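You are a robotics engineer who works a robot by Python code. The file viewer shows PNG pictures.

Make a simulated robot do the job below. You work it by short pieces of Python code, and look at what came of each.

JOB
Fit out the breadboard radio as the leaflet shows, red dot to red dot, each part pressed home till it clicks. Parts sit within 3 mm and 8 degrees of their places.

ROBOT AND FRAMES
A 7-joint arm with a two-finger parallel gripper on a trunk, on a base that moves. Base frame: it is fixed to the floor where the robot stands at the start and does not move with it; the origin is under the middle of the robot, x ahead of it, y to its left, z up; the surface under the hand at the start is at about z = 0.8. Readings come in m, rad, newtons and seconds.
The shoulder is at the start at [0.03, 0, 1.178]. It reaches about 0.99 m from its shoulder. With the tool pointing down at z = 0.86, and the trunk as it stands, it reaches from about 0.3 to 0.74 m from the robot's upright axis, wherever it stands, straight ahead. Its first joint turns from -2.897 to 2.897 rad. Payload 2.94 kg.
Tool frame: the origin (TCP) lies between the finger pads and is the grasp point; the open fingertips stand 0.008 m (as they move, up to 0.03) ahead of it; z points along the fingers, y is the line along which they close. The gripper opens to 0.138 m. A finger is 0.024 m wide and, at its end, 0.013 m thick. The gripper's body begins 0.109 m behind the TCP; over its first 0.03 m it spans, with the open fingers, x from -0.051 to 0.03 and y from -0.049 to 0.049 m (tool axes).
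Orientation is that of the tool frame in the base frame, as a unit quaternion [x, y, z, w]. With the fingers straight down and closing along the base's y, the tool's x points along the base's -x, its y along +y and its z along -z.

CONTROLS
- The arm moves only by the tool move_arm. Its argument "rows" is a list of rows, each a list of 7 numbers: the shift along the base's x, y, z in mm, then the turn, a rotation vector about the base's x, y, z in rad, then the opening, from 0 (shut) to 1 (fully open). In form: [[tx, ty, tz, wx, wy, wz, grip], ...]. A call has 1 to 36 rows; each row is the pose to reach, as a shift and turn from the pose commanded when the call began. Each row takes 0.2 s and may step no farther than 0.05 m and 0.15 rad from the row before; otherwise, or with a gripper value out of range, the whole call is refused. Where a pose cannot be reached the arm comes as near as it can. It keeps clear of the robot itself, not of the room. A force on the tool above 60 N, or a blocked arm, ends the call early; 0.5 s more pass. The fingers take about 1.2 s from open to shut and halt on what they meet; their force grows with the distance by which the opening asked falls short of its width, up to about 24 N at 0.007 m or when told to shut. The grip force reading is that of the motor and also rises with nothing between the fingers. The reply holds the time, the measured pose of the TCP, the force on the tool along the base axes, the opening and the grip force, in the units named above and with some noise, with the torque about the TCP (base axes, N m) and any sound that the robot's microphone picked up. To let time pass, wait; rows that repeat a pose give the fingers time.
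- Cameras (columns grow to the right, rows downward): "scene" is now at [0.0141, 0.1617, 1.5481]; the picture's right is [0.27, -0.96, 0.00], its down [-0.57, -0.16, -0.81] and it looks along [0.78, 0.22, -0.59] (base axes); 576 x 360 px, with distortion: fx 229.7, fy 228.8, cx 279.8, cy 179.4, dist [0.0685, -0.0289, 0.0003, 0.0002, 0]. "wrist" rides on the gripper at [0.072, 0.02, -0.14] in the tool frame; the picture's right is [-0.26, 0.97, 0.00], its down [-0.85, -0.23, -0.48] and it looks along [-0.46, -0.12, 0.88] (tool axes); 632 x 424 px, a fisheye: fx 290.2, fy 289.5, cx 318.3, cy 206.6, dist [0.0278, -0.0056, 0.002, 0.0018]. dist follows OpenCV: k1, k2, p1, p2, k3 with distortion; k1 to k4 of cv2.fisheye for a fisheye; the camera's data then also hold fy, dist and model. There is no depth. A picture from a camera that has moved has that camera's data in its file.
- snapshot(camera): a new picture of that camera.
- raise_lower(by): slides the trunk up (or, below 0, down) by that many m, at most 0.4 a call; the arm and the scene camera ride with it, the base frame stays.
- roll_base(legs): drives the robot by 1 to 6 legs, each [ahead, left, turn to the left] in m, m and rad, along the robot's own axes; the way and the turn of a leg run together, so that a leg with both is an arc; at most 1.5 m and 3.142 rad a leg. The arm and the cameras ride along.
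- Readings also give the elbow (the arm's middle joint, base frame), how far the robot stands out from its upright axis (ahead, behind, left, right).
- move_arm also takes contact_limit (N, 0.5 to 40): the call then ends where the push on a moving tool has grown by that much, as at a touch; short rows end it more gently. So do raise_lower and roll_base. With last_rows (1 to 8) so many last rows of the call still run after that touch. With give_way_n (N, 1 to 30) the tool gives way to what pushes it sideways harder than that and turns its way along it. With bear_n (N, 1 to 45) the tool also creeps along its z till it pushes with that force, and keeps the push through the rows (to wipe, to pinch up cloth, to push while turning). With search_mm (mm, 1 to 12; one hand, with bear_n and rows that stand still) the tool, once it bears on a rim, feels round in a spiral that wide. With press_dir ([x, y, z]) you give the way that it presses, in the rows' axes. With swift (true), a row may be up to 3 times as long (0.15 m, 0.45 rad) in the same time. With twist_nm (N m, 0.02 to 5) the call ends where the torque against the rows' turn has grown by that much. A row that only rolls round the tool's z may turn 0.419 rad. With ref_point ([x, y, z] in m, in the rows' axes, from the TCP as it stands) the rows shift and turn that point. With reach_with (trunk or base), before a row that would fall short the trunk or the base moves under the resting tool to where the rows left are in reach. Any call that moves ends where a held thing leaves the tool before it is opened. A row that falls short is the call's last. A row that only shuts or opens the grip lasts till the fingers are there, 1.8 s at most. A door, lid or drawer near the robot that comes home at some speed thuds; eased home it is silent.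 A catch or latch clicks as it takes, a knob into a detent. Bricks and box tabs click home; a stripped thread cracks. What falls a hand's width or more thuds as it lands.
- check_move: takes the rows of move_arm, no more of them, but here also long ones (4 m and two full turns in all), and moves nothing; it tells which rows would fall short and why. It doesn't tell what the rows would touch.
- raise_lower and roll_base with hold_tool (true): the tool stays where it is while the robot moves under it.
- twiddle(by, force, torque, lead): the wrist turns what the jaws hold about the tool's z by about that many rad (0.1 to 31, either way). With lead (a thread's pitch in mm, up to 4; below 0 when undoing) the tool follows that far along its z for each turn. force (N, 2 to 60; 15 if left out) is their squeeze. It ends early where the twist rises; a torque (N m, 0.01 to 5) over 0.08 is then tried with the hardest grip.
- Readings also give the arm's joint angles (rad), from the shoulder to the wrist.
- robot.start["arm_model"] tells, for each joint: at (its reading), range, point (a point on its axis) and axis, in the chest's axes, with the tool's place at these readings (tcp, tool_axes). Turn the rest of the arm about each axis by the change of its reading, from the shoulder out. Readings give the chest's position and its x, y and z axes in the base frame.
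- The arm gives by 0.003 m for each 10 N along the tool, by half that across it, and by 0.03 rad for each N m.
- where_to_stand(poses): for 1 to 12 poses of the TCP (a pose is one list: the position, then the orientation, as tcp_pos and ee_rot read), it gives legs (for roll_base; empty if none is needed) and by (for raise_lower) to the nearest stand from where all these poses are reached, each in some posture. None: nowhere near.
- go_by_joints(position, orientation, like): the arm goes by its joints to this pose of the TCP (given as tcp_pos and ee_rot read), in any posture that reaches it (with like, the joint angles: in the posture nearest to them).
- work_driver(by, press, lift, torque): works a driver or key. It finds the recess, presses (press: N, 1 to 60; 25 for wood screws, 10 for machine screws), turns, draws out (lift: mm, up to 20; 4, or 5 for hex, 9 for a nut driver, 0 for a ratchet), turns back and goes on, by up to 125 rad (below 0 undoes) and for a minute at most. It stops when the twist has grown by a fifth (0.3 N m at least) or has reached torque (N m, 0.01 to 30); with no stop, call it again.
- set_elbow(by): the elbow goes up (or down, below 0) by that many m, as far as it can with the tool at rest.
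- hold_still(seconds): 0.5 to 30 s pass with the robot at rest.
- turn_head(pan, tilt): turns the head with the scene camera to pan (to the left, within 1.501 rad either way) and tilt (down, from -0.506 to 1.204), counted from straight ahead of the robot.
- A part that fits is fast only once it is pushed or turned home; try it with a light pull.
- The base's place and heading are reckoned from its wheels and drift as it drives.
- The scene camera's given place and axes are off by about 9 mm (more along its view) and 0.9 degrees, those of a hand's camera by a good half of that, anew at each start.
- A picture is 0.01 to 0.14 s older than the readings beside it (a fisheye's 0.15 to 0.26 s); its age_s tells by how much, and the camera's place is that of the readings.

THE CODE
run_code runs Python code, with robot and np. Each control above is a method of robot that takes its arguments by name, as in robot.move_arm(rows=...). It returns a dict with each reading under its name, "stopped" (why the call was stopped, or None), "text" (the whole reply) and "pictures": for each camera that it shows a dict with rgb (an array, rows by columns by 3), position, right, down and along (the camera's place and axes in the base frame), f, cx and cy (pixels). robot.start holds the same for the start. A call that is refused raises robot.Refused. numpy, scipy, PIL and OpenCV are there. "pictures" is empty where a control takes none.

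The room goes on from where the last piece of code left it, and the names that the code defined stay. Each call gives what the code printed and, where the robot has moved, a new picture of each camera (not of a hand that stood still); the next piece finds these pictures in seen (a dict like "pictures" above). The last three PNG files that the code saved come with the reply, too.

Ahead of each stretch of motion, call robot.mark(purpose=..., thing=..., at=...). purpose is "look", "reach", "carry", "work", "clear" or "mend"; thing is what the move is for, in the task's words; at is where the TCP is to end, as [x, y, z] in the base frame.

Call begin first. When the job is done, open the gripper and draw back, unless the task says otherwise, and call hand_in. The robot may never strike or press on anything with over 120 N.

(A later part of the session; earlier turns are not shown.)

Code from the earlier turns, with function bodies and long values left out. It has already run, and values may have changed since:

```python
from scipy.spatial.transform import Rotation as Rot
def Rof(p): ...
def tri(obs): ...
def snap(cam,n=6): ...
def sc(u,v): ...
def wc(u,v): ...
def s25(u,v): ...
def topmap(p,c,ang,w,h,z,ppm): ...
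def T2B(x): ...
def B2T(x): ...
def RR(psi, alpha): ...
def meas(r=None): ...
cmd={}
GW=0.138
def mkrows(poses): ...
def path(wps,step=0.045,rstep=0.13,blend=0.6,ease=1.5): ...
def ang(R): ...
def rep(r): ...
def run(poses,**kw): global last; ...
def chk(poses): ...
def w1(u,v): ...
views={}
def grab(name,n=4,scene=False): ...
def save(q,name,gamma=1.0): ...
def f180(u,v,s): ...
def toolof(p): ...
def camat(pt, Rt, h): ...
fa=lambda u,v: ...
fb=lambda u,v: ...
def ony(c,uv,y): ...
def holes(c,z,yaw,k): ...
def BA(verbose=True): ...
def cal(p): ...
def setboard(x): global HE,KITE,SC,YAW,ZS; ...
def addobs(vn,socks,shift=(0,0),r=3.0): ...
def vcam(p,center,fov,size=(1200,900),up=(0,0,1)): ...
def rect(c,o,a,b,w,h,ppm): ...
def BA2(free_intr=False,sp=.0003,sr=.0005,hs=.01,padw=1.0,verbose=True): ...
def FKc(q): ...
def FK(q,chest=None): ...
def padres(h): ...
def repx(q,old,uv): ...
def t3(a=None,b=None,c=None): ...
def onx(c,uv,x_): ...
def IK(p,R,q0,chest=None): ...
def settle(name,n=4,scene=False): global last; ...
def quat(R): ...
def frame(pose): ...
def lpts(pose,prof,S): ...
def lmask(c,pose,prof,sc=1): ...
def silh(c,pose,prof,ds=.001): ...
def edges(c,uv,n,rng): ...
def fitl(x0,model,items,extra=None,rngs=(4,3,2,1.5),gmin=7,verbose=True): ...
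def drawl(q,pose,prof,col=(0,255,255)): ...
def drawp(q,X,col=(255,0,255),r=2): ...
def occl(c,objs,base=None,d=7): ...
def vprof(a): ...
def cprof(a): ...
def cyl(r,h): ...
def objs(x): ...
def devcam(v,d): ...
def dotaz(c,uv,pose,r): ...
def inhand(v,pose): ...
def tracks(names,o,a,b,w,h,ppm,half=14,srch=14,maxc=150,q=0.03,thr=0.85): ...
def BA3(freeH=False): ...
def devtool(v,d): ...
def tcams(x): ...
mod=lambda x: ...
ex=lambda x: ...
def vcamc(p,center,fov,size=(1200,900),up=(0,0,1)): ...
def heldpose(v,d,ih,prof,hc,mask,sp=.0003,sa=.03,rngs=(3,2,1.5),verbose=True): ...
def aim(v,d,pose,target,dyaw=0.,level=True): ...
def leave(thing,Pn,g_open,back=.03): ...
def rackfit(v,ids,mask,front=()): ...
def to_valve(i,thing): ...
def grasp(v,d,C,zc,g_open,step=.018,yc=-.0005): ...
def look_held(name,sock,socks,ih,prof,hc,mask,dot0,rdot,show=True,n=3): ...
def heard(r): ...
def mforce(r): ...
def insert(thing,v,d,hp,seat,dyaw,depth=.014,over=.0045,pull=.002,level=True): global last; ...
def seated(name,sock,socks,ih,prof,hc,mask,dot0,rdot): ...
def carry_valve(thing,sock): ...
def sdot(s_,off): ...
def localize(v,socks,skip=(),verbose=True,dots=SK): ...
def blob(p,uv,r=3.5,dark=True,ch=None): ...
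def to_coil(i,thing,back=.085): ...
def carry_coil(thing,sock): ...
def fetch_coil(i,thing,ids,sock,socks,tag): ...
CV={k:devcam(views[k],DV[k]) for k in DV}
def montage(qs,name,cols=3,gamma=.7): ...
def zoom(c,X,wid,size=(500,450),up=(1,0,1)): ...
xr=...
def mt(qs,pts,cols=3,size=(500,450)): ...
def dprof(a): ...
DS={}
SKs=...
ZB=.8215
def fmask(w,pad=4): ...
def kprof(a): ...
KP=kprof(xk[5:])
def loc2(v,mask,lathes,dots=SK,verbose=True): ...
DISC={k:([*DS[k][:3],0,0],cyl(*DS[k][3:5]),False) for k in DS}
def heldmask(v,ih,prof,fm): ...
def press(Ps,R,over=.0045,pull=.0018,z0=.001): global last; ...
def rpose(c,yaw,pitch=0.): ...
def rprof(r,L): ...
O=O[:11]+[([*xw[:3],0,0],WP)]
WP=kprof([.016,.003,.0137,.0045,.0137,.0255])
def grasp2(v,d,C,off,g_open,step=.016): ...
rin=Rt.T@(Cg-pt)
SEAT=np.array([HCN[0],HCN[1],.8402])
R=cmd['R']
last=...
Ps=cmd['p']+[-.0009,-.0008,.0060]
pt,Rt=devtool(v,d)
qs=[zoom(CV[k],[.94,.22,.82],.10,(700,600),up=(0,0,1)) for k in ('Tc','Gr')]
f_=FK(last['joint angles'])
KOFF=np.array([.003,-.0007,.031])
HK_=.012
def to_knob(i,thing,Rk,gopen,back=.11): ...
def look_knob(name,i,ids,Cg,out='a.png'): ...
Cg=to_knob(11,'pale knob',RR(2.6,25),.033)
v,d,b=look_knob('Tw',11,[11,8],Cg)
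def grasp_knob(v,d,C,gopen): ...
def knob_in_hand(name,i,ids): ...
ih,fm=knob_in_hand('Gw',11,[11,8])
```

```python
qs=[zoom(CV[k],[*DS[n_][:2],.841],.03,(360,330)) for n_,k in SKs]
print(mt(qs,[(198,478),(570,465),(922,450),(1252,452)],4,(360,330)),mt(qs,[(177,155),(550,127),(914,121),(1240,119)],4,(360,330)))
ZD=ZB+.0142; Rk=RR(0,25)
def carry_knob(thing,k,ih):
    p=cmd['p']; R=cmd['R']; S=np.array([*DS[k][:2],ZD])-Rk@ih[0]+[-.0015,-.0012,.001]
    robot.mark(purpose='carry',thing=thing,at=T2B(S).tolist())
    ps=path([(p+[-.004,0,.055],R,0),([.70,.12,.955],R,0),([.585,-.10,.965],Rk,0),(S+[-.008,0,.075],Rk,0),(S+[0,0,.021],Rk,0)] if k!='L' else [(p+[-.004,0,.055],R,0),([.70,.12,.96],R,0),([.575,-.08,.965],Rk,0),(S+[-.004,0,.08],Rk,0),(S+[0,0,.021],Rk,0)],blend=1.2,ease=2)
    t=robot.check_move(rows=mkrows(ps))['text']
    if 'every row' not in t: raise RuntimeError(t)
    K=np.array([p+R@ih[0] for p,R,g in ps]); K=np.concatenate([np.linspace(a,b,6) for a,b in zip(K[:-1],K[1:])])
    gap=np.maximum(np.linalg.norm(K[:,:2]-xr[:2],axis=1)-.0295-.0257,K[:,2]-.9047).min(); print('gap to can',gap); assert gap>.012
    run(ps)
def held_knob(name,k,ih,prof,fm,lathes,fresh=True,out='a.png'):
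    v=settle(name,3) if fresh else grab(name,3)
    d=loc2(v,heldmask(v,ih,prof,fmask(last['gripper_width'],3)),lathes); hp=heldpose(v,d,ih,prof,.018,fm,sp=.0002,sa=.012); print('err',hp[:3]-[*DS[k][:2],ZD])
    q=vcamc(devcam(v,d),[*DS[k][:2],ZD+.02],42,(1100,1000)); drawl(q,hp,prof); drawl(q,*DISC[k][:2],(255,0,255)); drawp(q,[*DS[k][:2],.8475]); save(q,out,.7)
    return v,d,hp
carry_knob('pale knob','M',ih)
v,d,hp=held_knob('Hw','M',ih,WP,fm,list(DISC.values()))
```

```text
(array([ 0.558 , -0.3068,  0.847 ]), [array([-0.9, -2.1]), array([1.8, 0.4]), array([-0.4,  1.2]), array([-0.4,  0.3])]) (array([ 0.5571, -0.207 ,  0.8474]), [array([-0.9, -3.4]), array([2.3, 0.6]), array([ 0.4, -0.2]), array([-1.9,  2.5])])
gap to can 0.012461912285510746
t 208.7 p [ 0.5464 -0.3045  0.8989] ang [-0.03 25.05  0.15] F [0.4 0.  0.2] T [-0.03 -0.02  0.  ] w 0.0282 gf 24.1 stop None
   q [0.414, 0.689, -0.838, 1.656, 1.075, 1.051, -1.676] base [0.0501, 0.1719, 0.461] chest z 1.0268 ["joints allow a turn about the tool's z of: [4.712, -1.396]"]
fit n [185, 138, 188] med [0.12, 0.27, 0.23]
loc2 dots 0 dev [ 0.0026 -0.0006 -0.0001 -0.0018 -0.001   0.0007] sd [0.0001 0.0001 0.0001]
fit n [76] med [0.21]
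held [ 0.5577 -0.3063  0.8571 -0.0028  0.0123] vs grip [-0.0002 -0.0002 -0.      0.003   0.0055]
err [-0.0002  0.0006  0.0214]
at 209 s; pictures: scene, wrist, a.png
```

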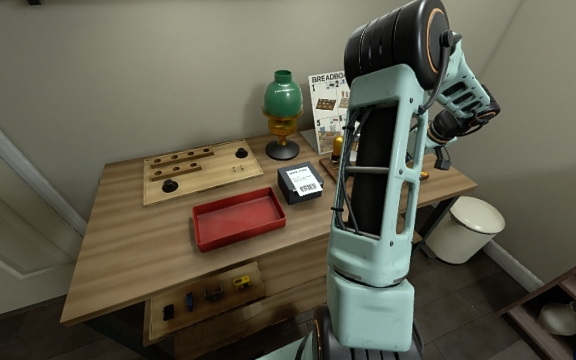

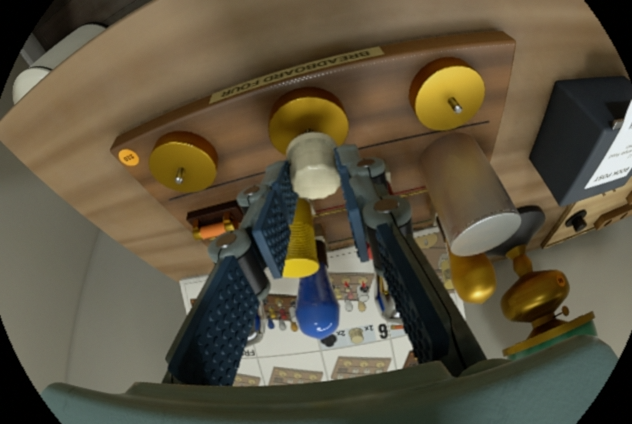

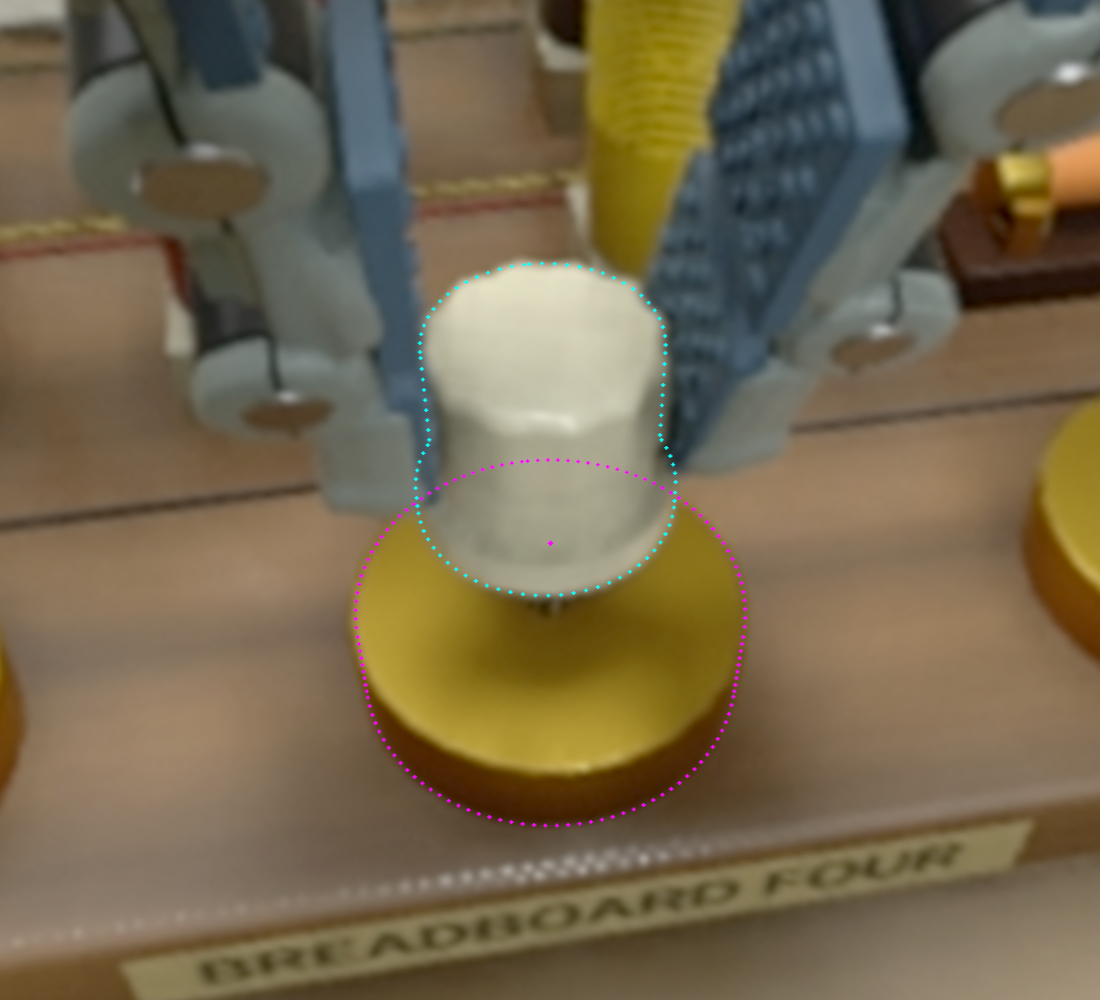

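```python
hp[3:]=[-.003,.006]
Ps,ok=insert('pale knob',v,d,hp,[DS['M'][0]-.0002,DS['M'][1]+.0001,ZD+.0003],0,depth=.012,pull=.0018); print(ok)
v,d,hp=held_knob('Hw2','M',ih,WP,fm,list(DISC.values()),fresh=not ok)
```

```text
t 210.6 p [ 0.547  -0.3062  0.8881] ang [-0.05 24.46  0.29] F [-1.2 -0.3 -0.9] T [0.01 0.   0.  ] w 0.0282 gf 23.7 stop stopped in row 4: the force on the tool changed by as much as was asked; the commanded pose now lies on the row's line, as far along as the tool got
   q [0.422, 0.709, -0.826, 1.651, 1.08, 1.042, -1.677] base [0.0501, 0.1719, 0.461] chest z 1.0268 ["joints allow a turn about the tool's z of: [4.712, -1.396]", "stopped in row 4: the force on the tool changed by as much as was asked; the commanded pose now lies on the row's line, as far along as the tool got"]
False
fit n [187, 123, 190] med [0.14, 0.26, 0.24]
loc2 dots 0 dev [ 0.0026  0.0003 -0.0002 -0.0017 -0.0007 -0.0002] sd [0.0001 0.0001 0.0001]
fit n [77] med [0.21]
held [ 0.5587 -0.3071  0.8466  0.0047  0.0082] vs grip [-0.0002 -0.0002 -0.      0.0026  0.0047]
err [ 0.0007 -0.0002  0.0109]
at 211 s; pictures: scene, wrist, a.png
```

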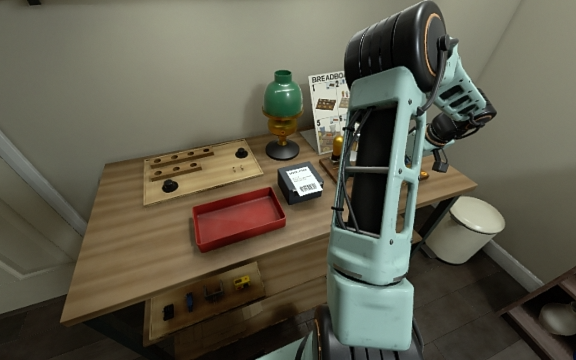

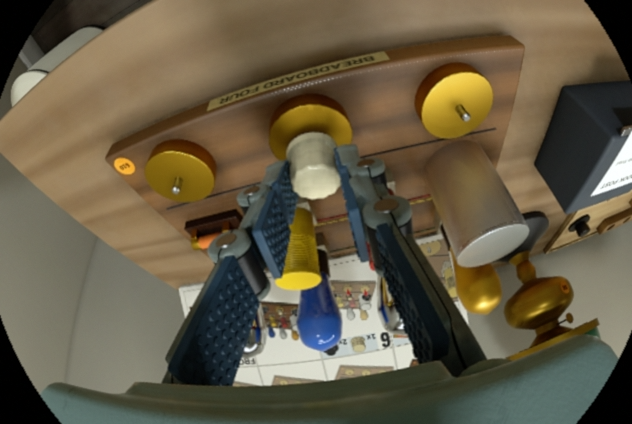

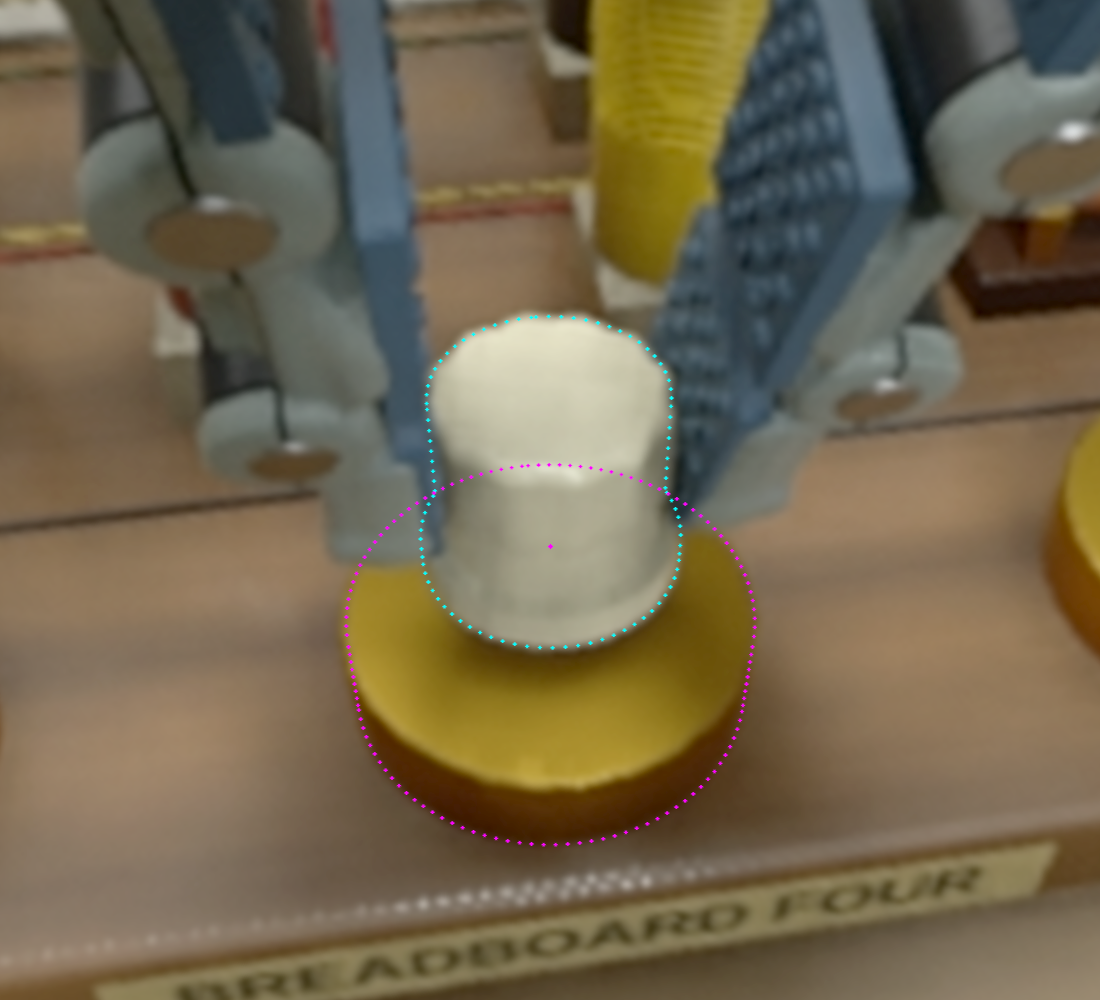

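```python
print(mforce(last))
R=cmd['R']; Ps=cmd['p']+[-.0009,.0002,-.0107]
run([(Ps+[0,0,z],R,0) for z in (.0108,.0095,.0075,.005,.003)],contact_limit=4)
ok=False
if not last['stopped'] and mforce(last)[2]<3: ok=press(Ps,R)
print(ok)
v,d,hp=held_knob('Hw3','M',ih,WP,fm,list(DISC.values()),fresh=not ok); print(mforce(last))
```

```text
[-0.308  0.395  0.01 ]
t 212.4 p [ 0.5465 -0.3065  0.88  ] ang [-0.05 24.46  0.29] F [ 0.4  0.5 -0.2] T [ 0.02 -0.01  0.  ] w 0.0282 gf 23.7 stop None
   q [0.429, 0.716, -0.815, 1.66, 1.091, 1.028, -1.693] base [0.0501, 0.1719, 0.461] chest z 1.0268 ["joints allow a turn about the tool's z of: [4.712, -1.396]"]
t 213.4 p [ 0.5467 -0.3058  0.8767] ang [-0.04 24.81  0.21] F [0.7 1.2 8.4] T [ 0.1  -0.05  0.  ] w 0.0282 gf 23.9 stop None
   q [0.436, 0.721, -0.806, 1.663, 1.101, 1.025, -1.703] base [0.0501, 0.1719, 0.461] chest z 1.027 ["joints allow a turn about the tool's z of: [4.712, -1.396]", 'heard: snap']
t 214.1 p [ 0.5468 -0.3058  0.8768] ang [-0.05 24.46  0.18] F [ 1.3  0.  -3.2] T [ 0.02 -0.02  0.03] w 0.0282 gf 24.1 stop None
   q [0.433, 0.717, -0.806, 1.663, 1.094, 1.023, -1.698] base [0.0501, 0.1718, 0.461] chest z 1.0266 ["joints allow a turn about the tool's z of: [4.712, -1.396]"]
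t 214.6 p [ 0.5468 -0.3058  0.8768] ang [-0.03 24.49  0.29] F [-0.5  0.1 -5.3] T [ 0.02 -0.01  0.01] w 0.0282 gf 23.6 stop None
   q [0.433, 0.719, -0.808, 1.662, 1.093, 1.025, -1.696] base [0.0501, 0.1719, 0.461] chest z 1.0267 ['mean force: [0.23, -0.52, -4.53]']
True
fit n [188, 100, 193] med [0.14, 0.25, 0.23]
loc2 dots 0 dev [ 0.     -0.0008  0.     -0.0013 -0.0003 -0.0011] sd [0.0001 0.0001 0.0001]
fit n [76] med [0.13]
held [ 0.5579 -0.3069  0.8355  0.0054  0.0082] vs grip [-0.0001 -0.0002 -0.      0.002   0.0055]
err [ 0.      0.     -0.0002]
[-0.0212 -0.5682 -4.53  ]
at 215 s; pictures: scene, wrist, a.png
```

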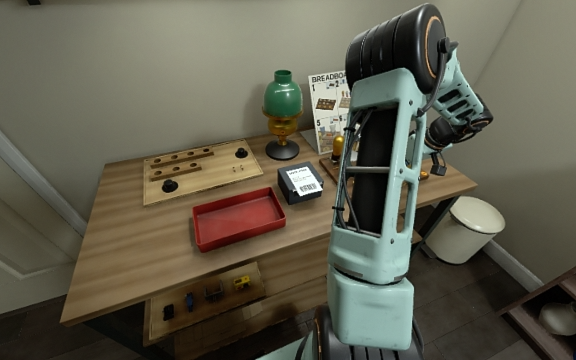

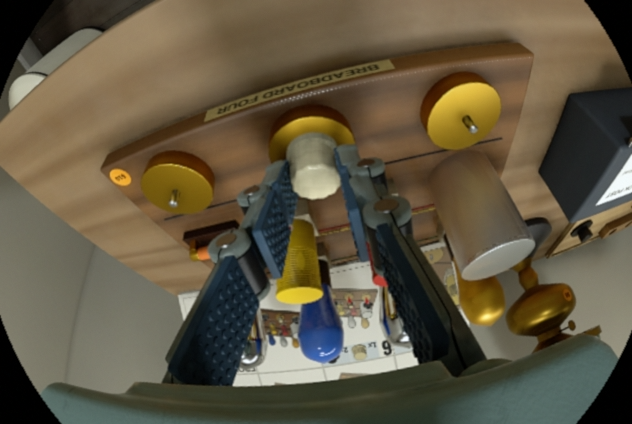

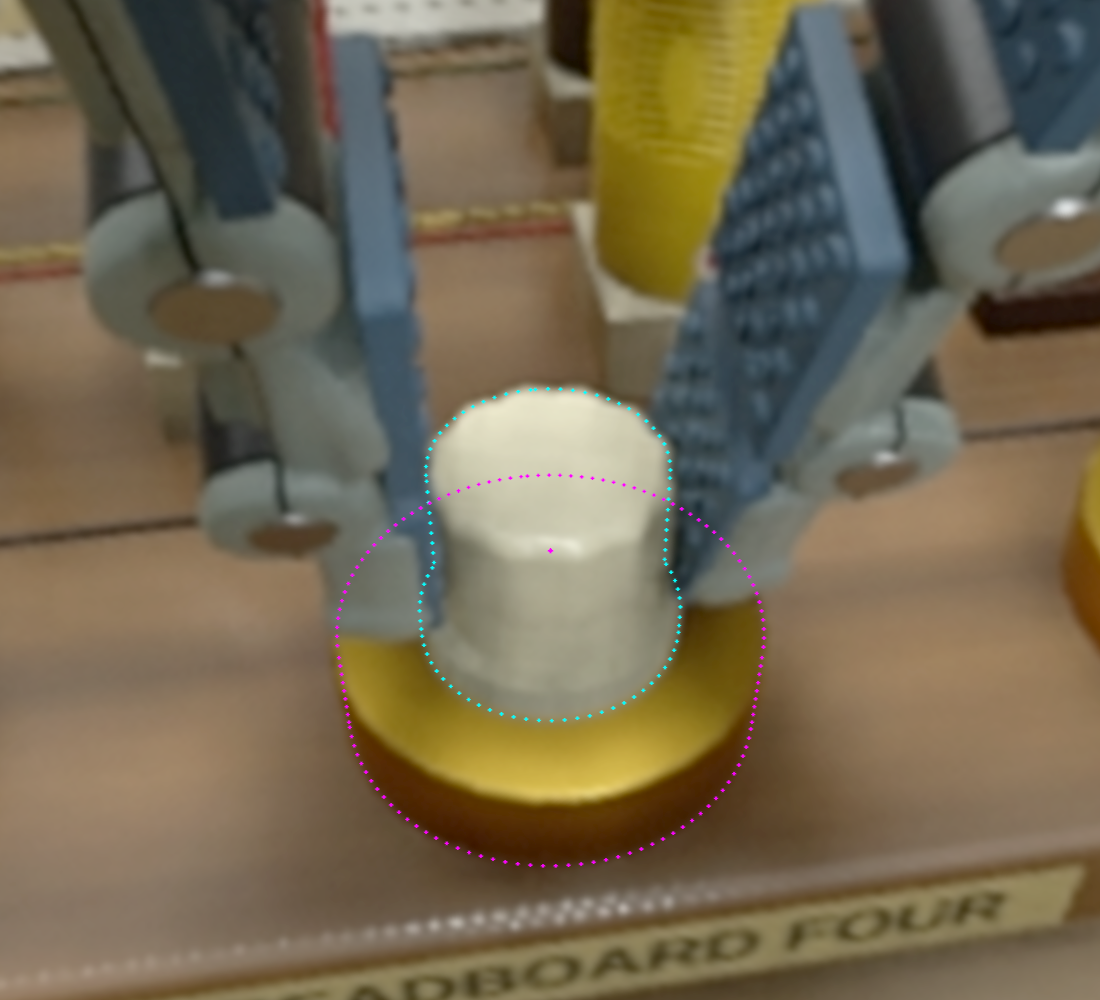

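```python
leave('pale knob',Ps,.040)
Cg=to_knob(8,'black knob',RR(-8,25),.040,back=.08)
v,d,b=look_knob('Tk1',8,[8],Cg)
```

```text
t 215.4 p [ 0.5469 -0.3059  0.877 ] ang [-0.03 24.49  0.29] F [ 1.  -0.  -0.5] T [ 0.01 -0.02  0.  ] w 0.0395 gf 0.0 stop None
   q [0.433, 0.719, -0.806, 1.66, 1.093, 1.025, -1.695] base [0.0501, 0.1719, 0.461] chest z 1.0268 ["joints allow a turn about the tool's z of: [4.712, -1.396]"]
t 219.6 p [0.8639 0.1324 0.8839] ang [-8.06 25.28  0.1 ] F [0.6 0.1 0.3] T [-0.    0.01  0.01] w 0.0395 gf 0.1 stop None
   q [-0.49, 0.923, -0.831, 1.29, 0.812, 0.787, -0.293] base [0.0501, 0.1719, 0.461] chest z 1.0269 ["joints allow a turn about the tool's z of: [3.491, -3.665]"]
fit n [169] med [0.13]
dev [ 0.0008 -0.0006 -0.0007 -0.0001  0.0003 -0.0001]
knob off [ 0.0006 -0.0011  0.0395] [-8.24 25.31  0.09]
at 220 s; pictures: scene, wrist, a.png
```

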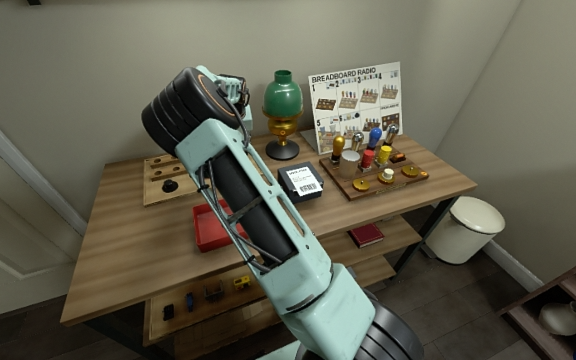

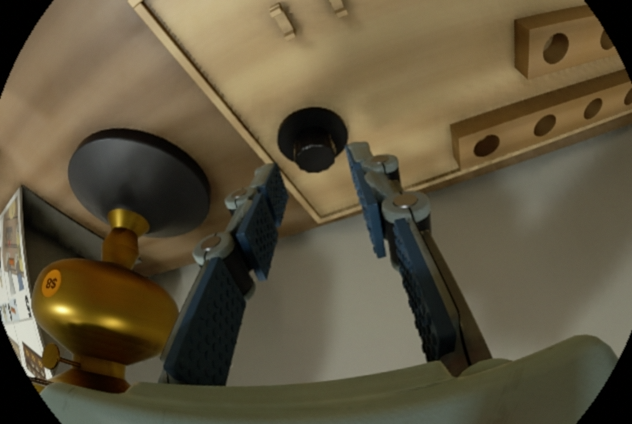

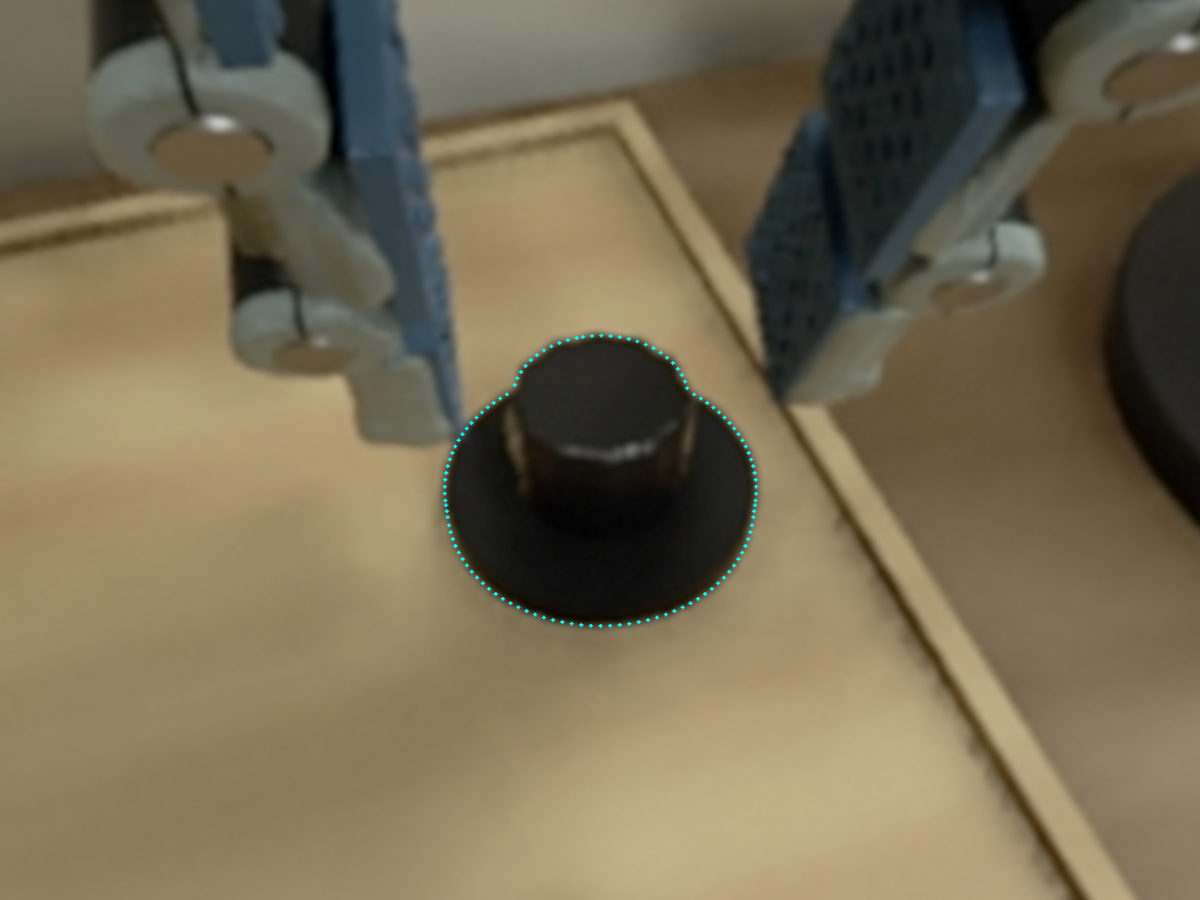

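```python
def carry_knob(thing,k,ih,G):
    p=cmd['p']; R=cmd['R']; bias=p-FK(last['joint angles'])[0]
    S=np.array([*DS[k][:2],ZD])-Rk@ih[0]+bias+[-.002,.0003,.001]
    robot.mark(purpose='carry',thing=thing,at=T2B(S).tolist())
    ps=path([(p+[-.004,0,.055],R,0),([.69,.12,.96],R,0),([.56,-.08,.97],Rk,0),(S+[-.006,0,.08],Rk,0),(S+[0,0,.021],Rk,0)],blend=1.2,ease=2)+[(S+[0,0,.016],Rk,0)]
    t=robot.check_move(rows=mkrows(ps))['text']
    if 'every row' not in t: raise RuntimeError(t)
    K=np.array([p+R@ih[0] for p,R,g in ps]); K=np.concatenate([np.linspace(a,b,6) for a,b in zip(K[:-1],K[1:])])
    gap=np.maximum(np.linalg.norm(K[:,:2]-xr[:2],axis=1)-.0295-.0257,K[:,2]-.9047).min(); print('gap to can',gap,bias); assert gap>.015
    run(ps)
grasp_knob(v,d,Cg,.040)
ih,fm=knob_in_hand('Gk1',8,[8])
assert .025<last['gripper_width']<.032
carry_knob('black knob','R',ih,views['Gk1'])
DM=(*DISC['M'][:2],True)
v,d,hp=held_knob('Hk1','R',ih,KP,fm,[DISC['L'],DM,DISC['R']]); print(mforce(last))
```

```text
t 221.5 p [0.8798 0.1273 0.8488] ang [-8.19 25.15  0.04] F [ 0.3  0.4 -0.3] T [0.   0.   0.03] w 0.0395 gf 0.1 stop None
   q [-0.44, 0.998, -0.785, 1.23, 0.833, 0.756, -0.297] base [0.0501, 0.1719, 0.461] chest z 1.0269 ["joints allow a turn about the tool's z of: [3.491, -3.665]"]
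t 222.2 p [0.8797 0.1274 0.8489] ang [-8.19 25.15  0.04] F [0.3 0.4 1. ] T [ 0.02  0.02 -0.01] w 0.0277 gf 24.3 stop None
   q [-0.44, 0.998, -0.787, 1.23, 0.833, 0.756, -0.297] base [0.0501, 0.1719, 0.461] chest z 1.0269 ['mean force: [-0.18, -0.11, 0.22]', "joints allow a turn about the tool's z of: [3.491, -3.665]"]
t 222.7 p [0.8796 0.1273 0.8489] ang [-8.19 25.15  0.04] F [-1.   0.6 -0.4] T [0.04 0.03 0.03] w 0.0277 gf 23.7 stop None
   q [-0.44, 0.998, -0.785, 1.23, 0.833, 0.754, -0.297] base [0.0501, 0.1719, 0.461] chest z 1.0269 ['mean force: [0.17, -0.29, -0.01]']
fit n [105] med [0.11]
dev [ 0.002   0.0005 -0.0006  0.0001 -0.0001  0.    ]
ih [ 0.0086 -0.0006  0.0417]
fit n [105] med [0.11]
held [ 0.8917  0.1276  0.8056 -0.0022  0.0006] vs grip [-0.      0.      0.0001 -0.0022  0.0006]
gap to can 0.019522555754178827 [-0.0003 -0.0005  0.0015]
t 227.7 p [ 0.5454 -0.4073  0.8963] ang [-0.06 25.25 -0.01] F [-0.  -0.3 -1. ] T [-0.    0.01 -0.01] w 0.0277 gf 23.3 stop None
   q [0.646, 0.913, -0.824, 1.257, 1.127, 1.229, -1.621] base [0.0501, 0.1719, 0.461] chest z 1.0278 ["joints allow a turn about the tool's z of: [4.538, -1.396]"]
fit n [187, 105, 97] med [0.24, 0.13, 0.13]
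loc2 dots 3 dev [ 0.0022 -0.0005 -0.0005  0.0002 -0.0007 -0.    ] sd [0.0001 0.0001 0.0002]
fit n [64] med [0.37]
held [ 0.5584 -0.4072  0.8537 -0.0027  0.0061] vs grip [ 0.0001 -0.      0.0002 -0.0019  0.0068]
err [-0.0001 -0.0005  0.018 ]
[ 0.0587  0.3941 -0.49  ]
at 228 s; pictures: scene, wrist, b.png, a.png
```

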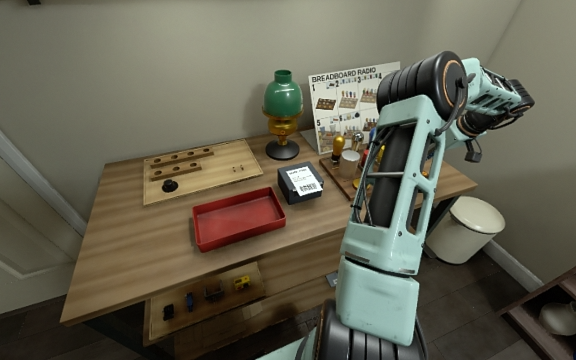

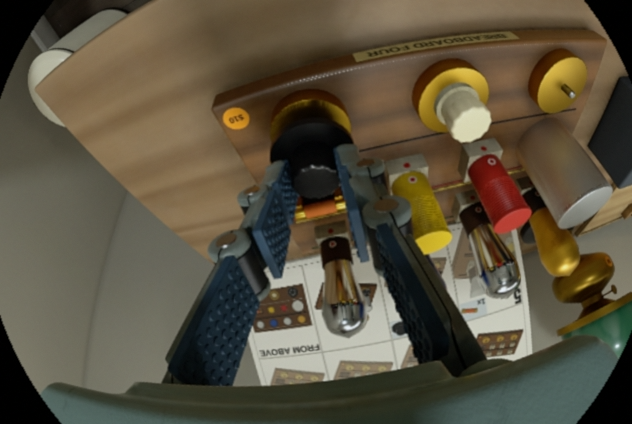

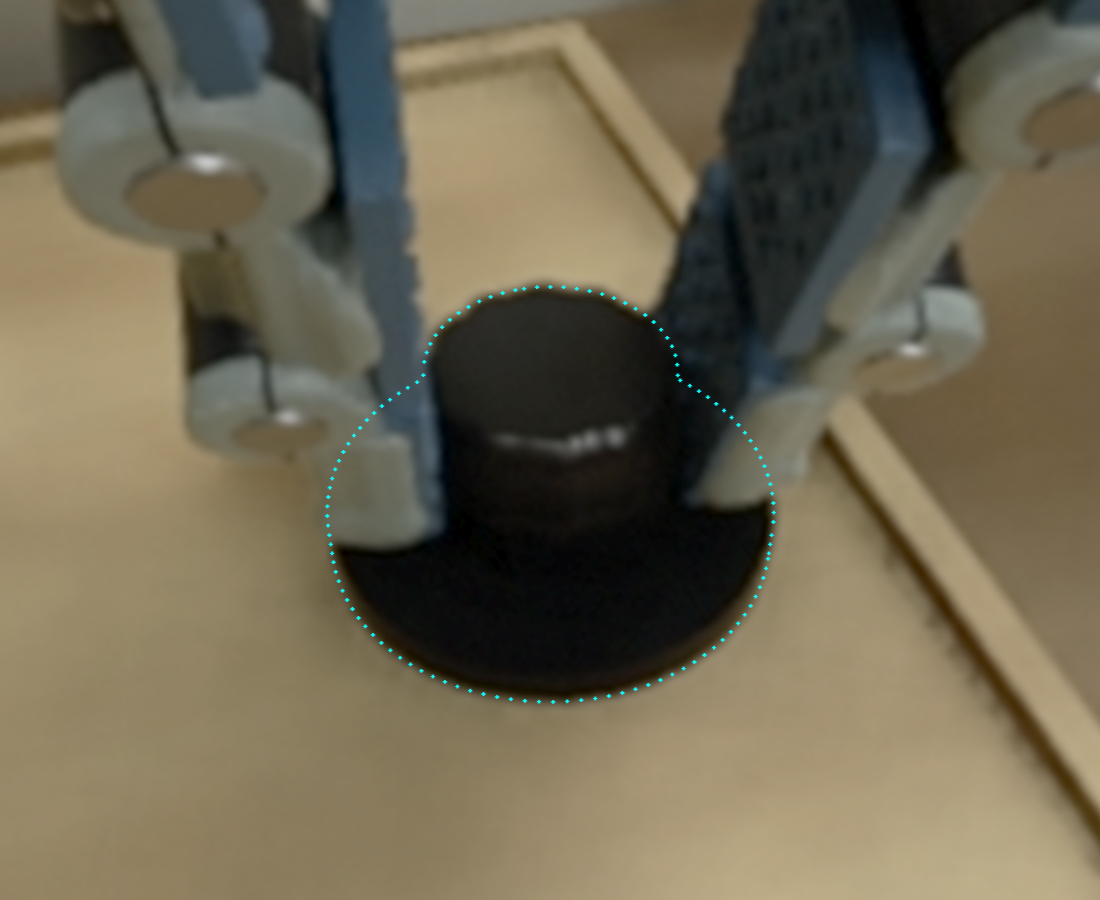

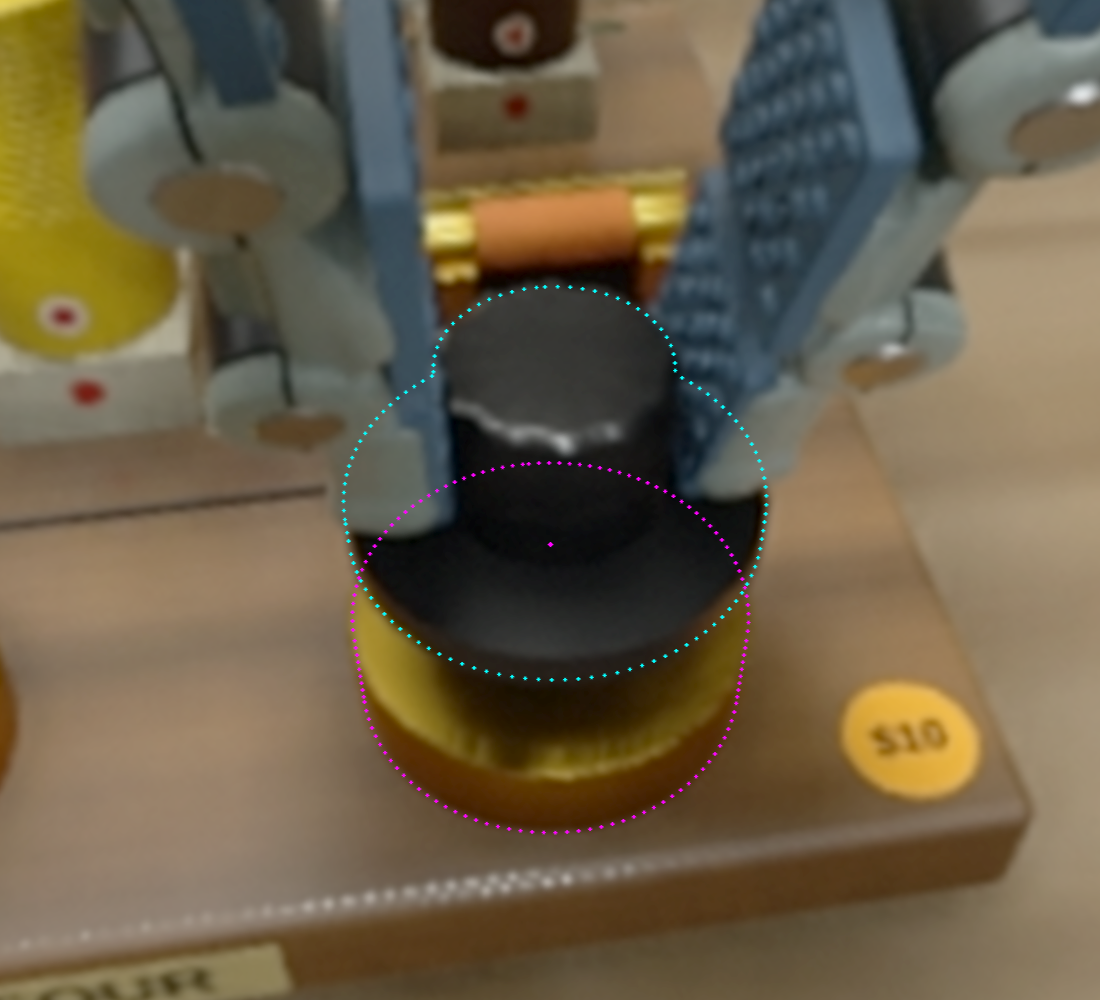

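```python
Ps,ok=insert('black knob',v,d,hp,[DS['R'][0]-.0004,DS['R'][1],ZD],0,depth=.012,pull=.0018,level=False); print(ok)
v,d,hp=held_knob('Hk2','R',ih,KP,fm,[DISC['L'],DM,DISC['R']],fresh=not ok); print(mforce(last))
```

```text
t 229.6 p [ 0.5449 -0.4053  0.8903] ang [-0.06 25.25 -0.01] F [0.  0.3 0.6] T [0.02 0.   0.02] w 0.0277 gf 23.7 stop stopped in row 4: the force on the tool changed by as much as was asked; the commanded pose now lies on the row's line, as far along as the tool got
   q [0.648, 0.916, -0.815, 1.269, 1.129, 1.216, -1.632] base [0.0501, 0.1719, 0.461] chest z 1.0277 ["joints allow a turn about the tool's z of: [4.712, -1.396]", "stopped in row 4: the force on the tool changed by as much as was asked; the commanded pose now lies on the row's line, as far along as the tool got"]
False
fit n [188, 105, 81] med [0.23, 0.12, 0.23]
loc2 dots 3 dev [ 0.0021 -0.0001 -0.0001  0.0002 -0.0006  0.0005] sd [0.0001 0.0001 0.0002]
fit n [66] med [0.44]
held [ 0.5572 -0.4068  0.8473 -0.0045  0.0052] vs grip [-0.0001 -0.0001 -0.     -0.0036  0.0063]
err [-0.0012 -0.0002  0.0116]
[-0.2256  0.199   0.54  ]
at 230 s; pictures: scene, wrist, a.png
```

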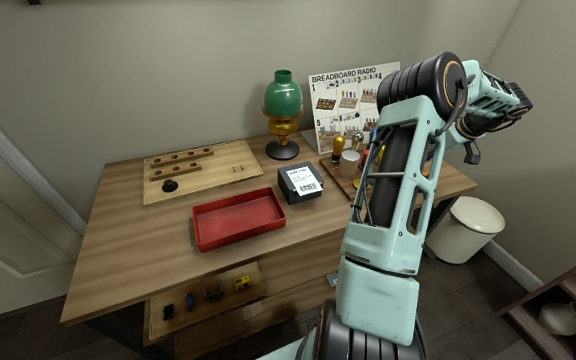

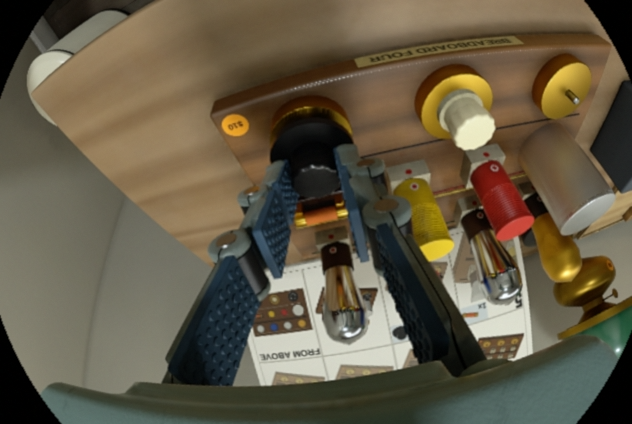

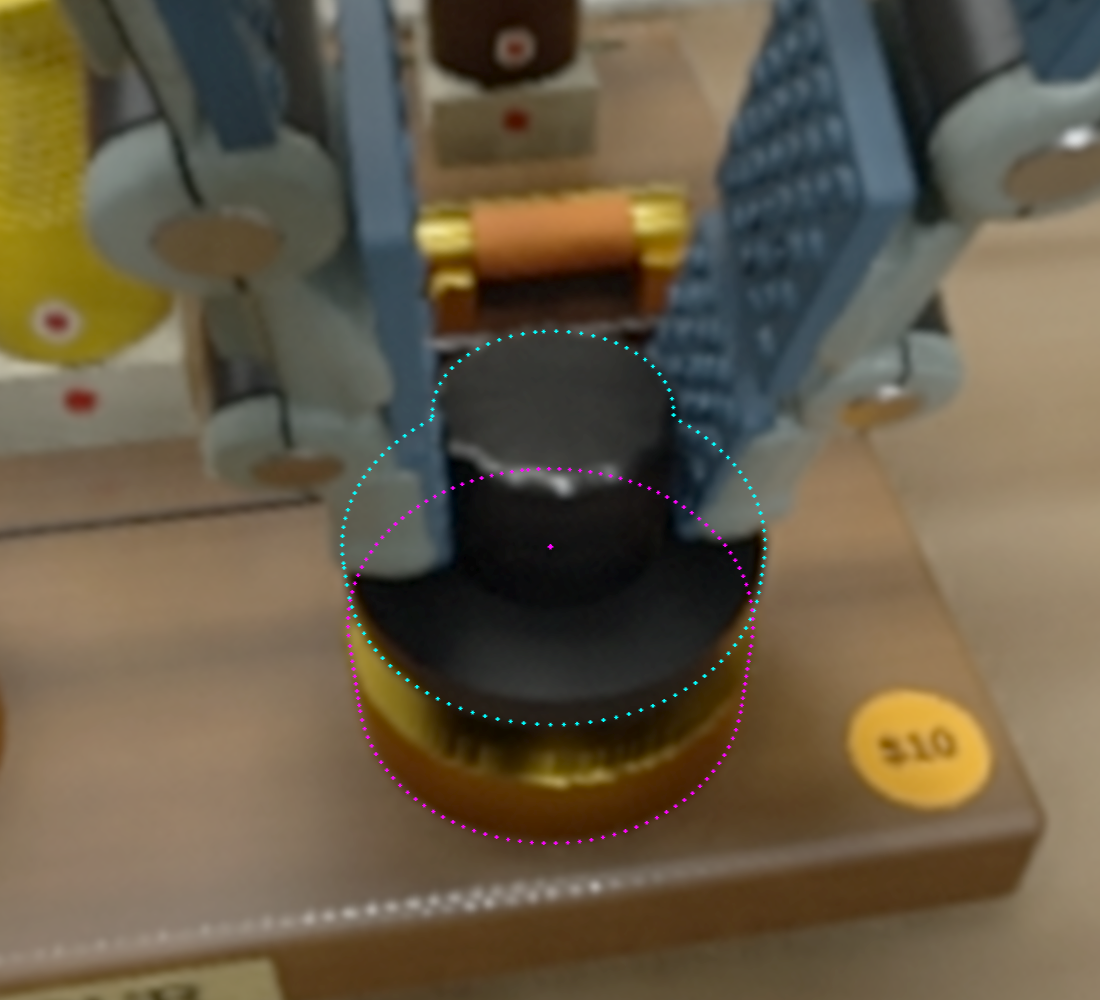

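```python
def nudge_on(k,hp):
    R=cmd['R']; e_=hp[:3]-[*DS[k][:2],ZD]; Ps=cmd['p']-e_; h=e_[2]
    run([(Ps+[0,0,z],R,0) for z in (h+.0004,h-.001,.008,.0055,.003)],contact_limit=4)
    ok=False
    if not last['stopped'] and mforce(last)[2]<3: ok=press(Ps,R)
    return Ps,ok
Ps,ok=nudge_on('R',hp); print(ok)
v,d,hp=held_knob('Hk3','R',ih,KP,fm,[DISC['L'],DM,DISC['R']],fresh=not ok); print(mforce(last))
```

```text
t 231.5 p [ 0.547  -0.4066  0.8792] ang [-0.18 25.36 -0.01] F [-0.8  0.4 -0.1] T [-0.01 -0.04  0.  ] w 0.0277 gf 23.4 stop None
   q [0.648, 0.927, -0.805, 1.276, 1.136, 1.201, -1.641] base [0.0501, 0.1719, 0.461] chest z 1.0278 ["joints allow a turn about the tool's z of: [4.712, -1.396]"]
t 232.5 p [ 0.546  -0.4067  0.877 ] ang [-0.21 25.45 -0.14] F [-0.4  0.4  8.1] T [ 0.05 -0.01  0.03] w 0.0277 gf 23.9 stop None
   q [0.651, 0.93, -0.799, 1.276, 1.14, 1.194, -1.646] base [0.0501, 0.1719, 0.461] chest z 1.028 ["joints allow a turn about the tool's z of: [4.712, -1.396]", 'heard: snap']
t 233.3 p [ 0.5461 -0.4067  0.877 ] ang [-0.18 25.36 -0.01] F [ 0.8  0.2 -2.7] T [-0.01 -0.06  0.02] w 0.0277 gf 23.6 stop None
   q [0.651, 0.927, -0.799, 1.278, 1.136, 1.196, -1.644] base [0.0501, 0.1719, 0.461] chest z 1.027 ["joints allow a turn about the tool's z of: [4.712, -1.396]"]
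t 233.8 p [ 0.5462 -0.4068  0.877 ] ang [-0.2  25.23 -0.09] F [-1.1  0.9 -3.1] T [0. 0. 0.] w 0.0277 gf 23.9 stop None
   q [0.651, 0.929, -0.799, 1.276, 1.136, 1.196, -1.642] base [0.0501, 0.1719, 0.461] chest z 1.0271 ['mean force: [-0.22, -0.1, -2.11]']
True
fit n [187, 105, 71] med [0.24, 0.13, 0.15]
loc2 dots 3 dev [ 0.0021 -0.0006 -0.0009  0.0012  0.     -0.0008] sd [0.0001 0.0001 0.0002]
fit n [96] med [0.15]
held [ 0.559  -0.4069  0.8354 -0.0073  0.0008] vs grip [-0.     -0.0002 -0.0001 -0.0054  0.0012]
err [ 0.0006 -0.0003 -0.0003]
[-0.2416  0.0066 -2.11  ]
at 234 s; pictures: scene, wrist, a.png
```

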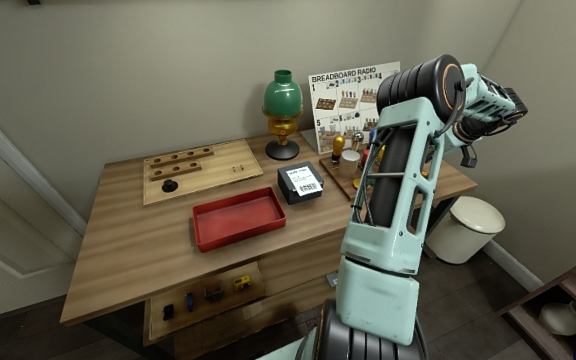

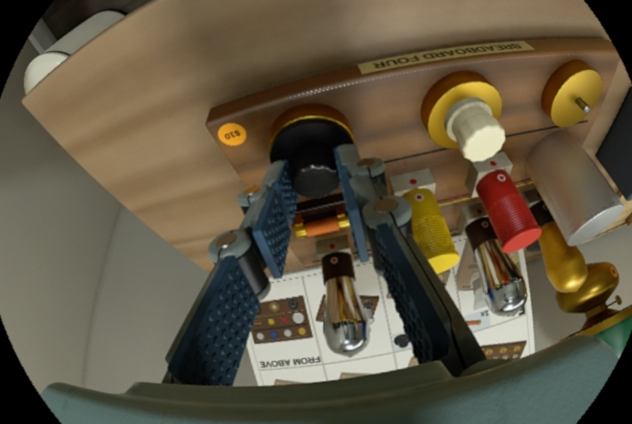

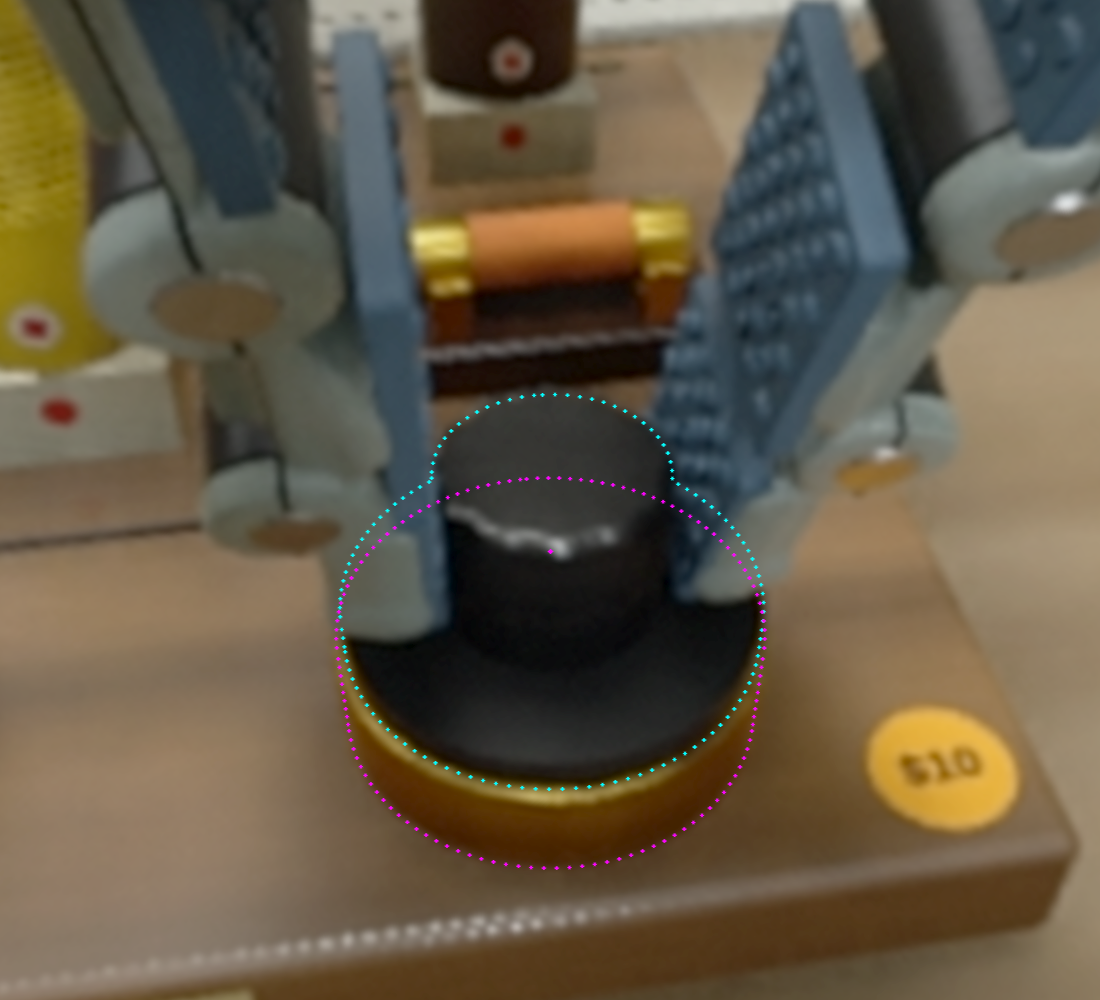

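```python
leave('black knob',Ps,.040)
Cg=to_knob(9,'black knob',RR(0,25),.040,back=.08)
v,d,b=look_knob('Tk2',9,[9],Cg)
```

```text
t 234.7 p [ 0.5465 -0.4042  0.8772] ang [-0.2  25.23 -0.09] F [-0.7  0.4 -0.4] T [-0.04 -0.    0.01] w 0.0399 gf 0.1 stop None
   q [0.649, 0.927, -0.798, 1.278, 1.134, 1.194, -1.642] base [0.0501, 0.1719, 0.461] chest z 1.0271 ["joints allow a turn about the tool's z of: [4.712, -1.396]"]
t 239.8 p [0.7618 0.4005 0.8852] ang [-0.05 25.03  0.04] F [-1.3  0.2 -0.5] T [ 0.05 -0.03  0.01] w 0.0399 gf 0.1 stop None
   q [-1.079, 0.897, -0.965, 1.457, 0.763, 0.754, 0.009] base [0.0501, 0.1719, 0.461] chest z 1.0273 ["joints allow a turn about the tool's z of: [3.142, -4.014]"]
fit n [165] med [0.13]
dev [ 0.0006  0.0005 -0.0002  0.0001  0.0002  0.0001]
knob off [-0.001  -0.0009  0.0399] [-0.03 24.99  0.32]
at 240 s; pictures: scene, wrist, a.png
```

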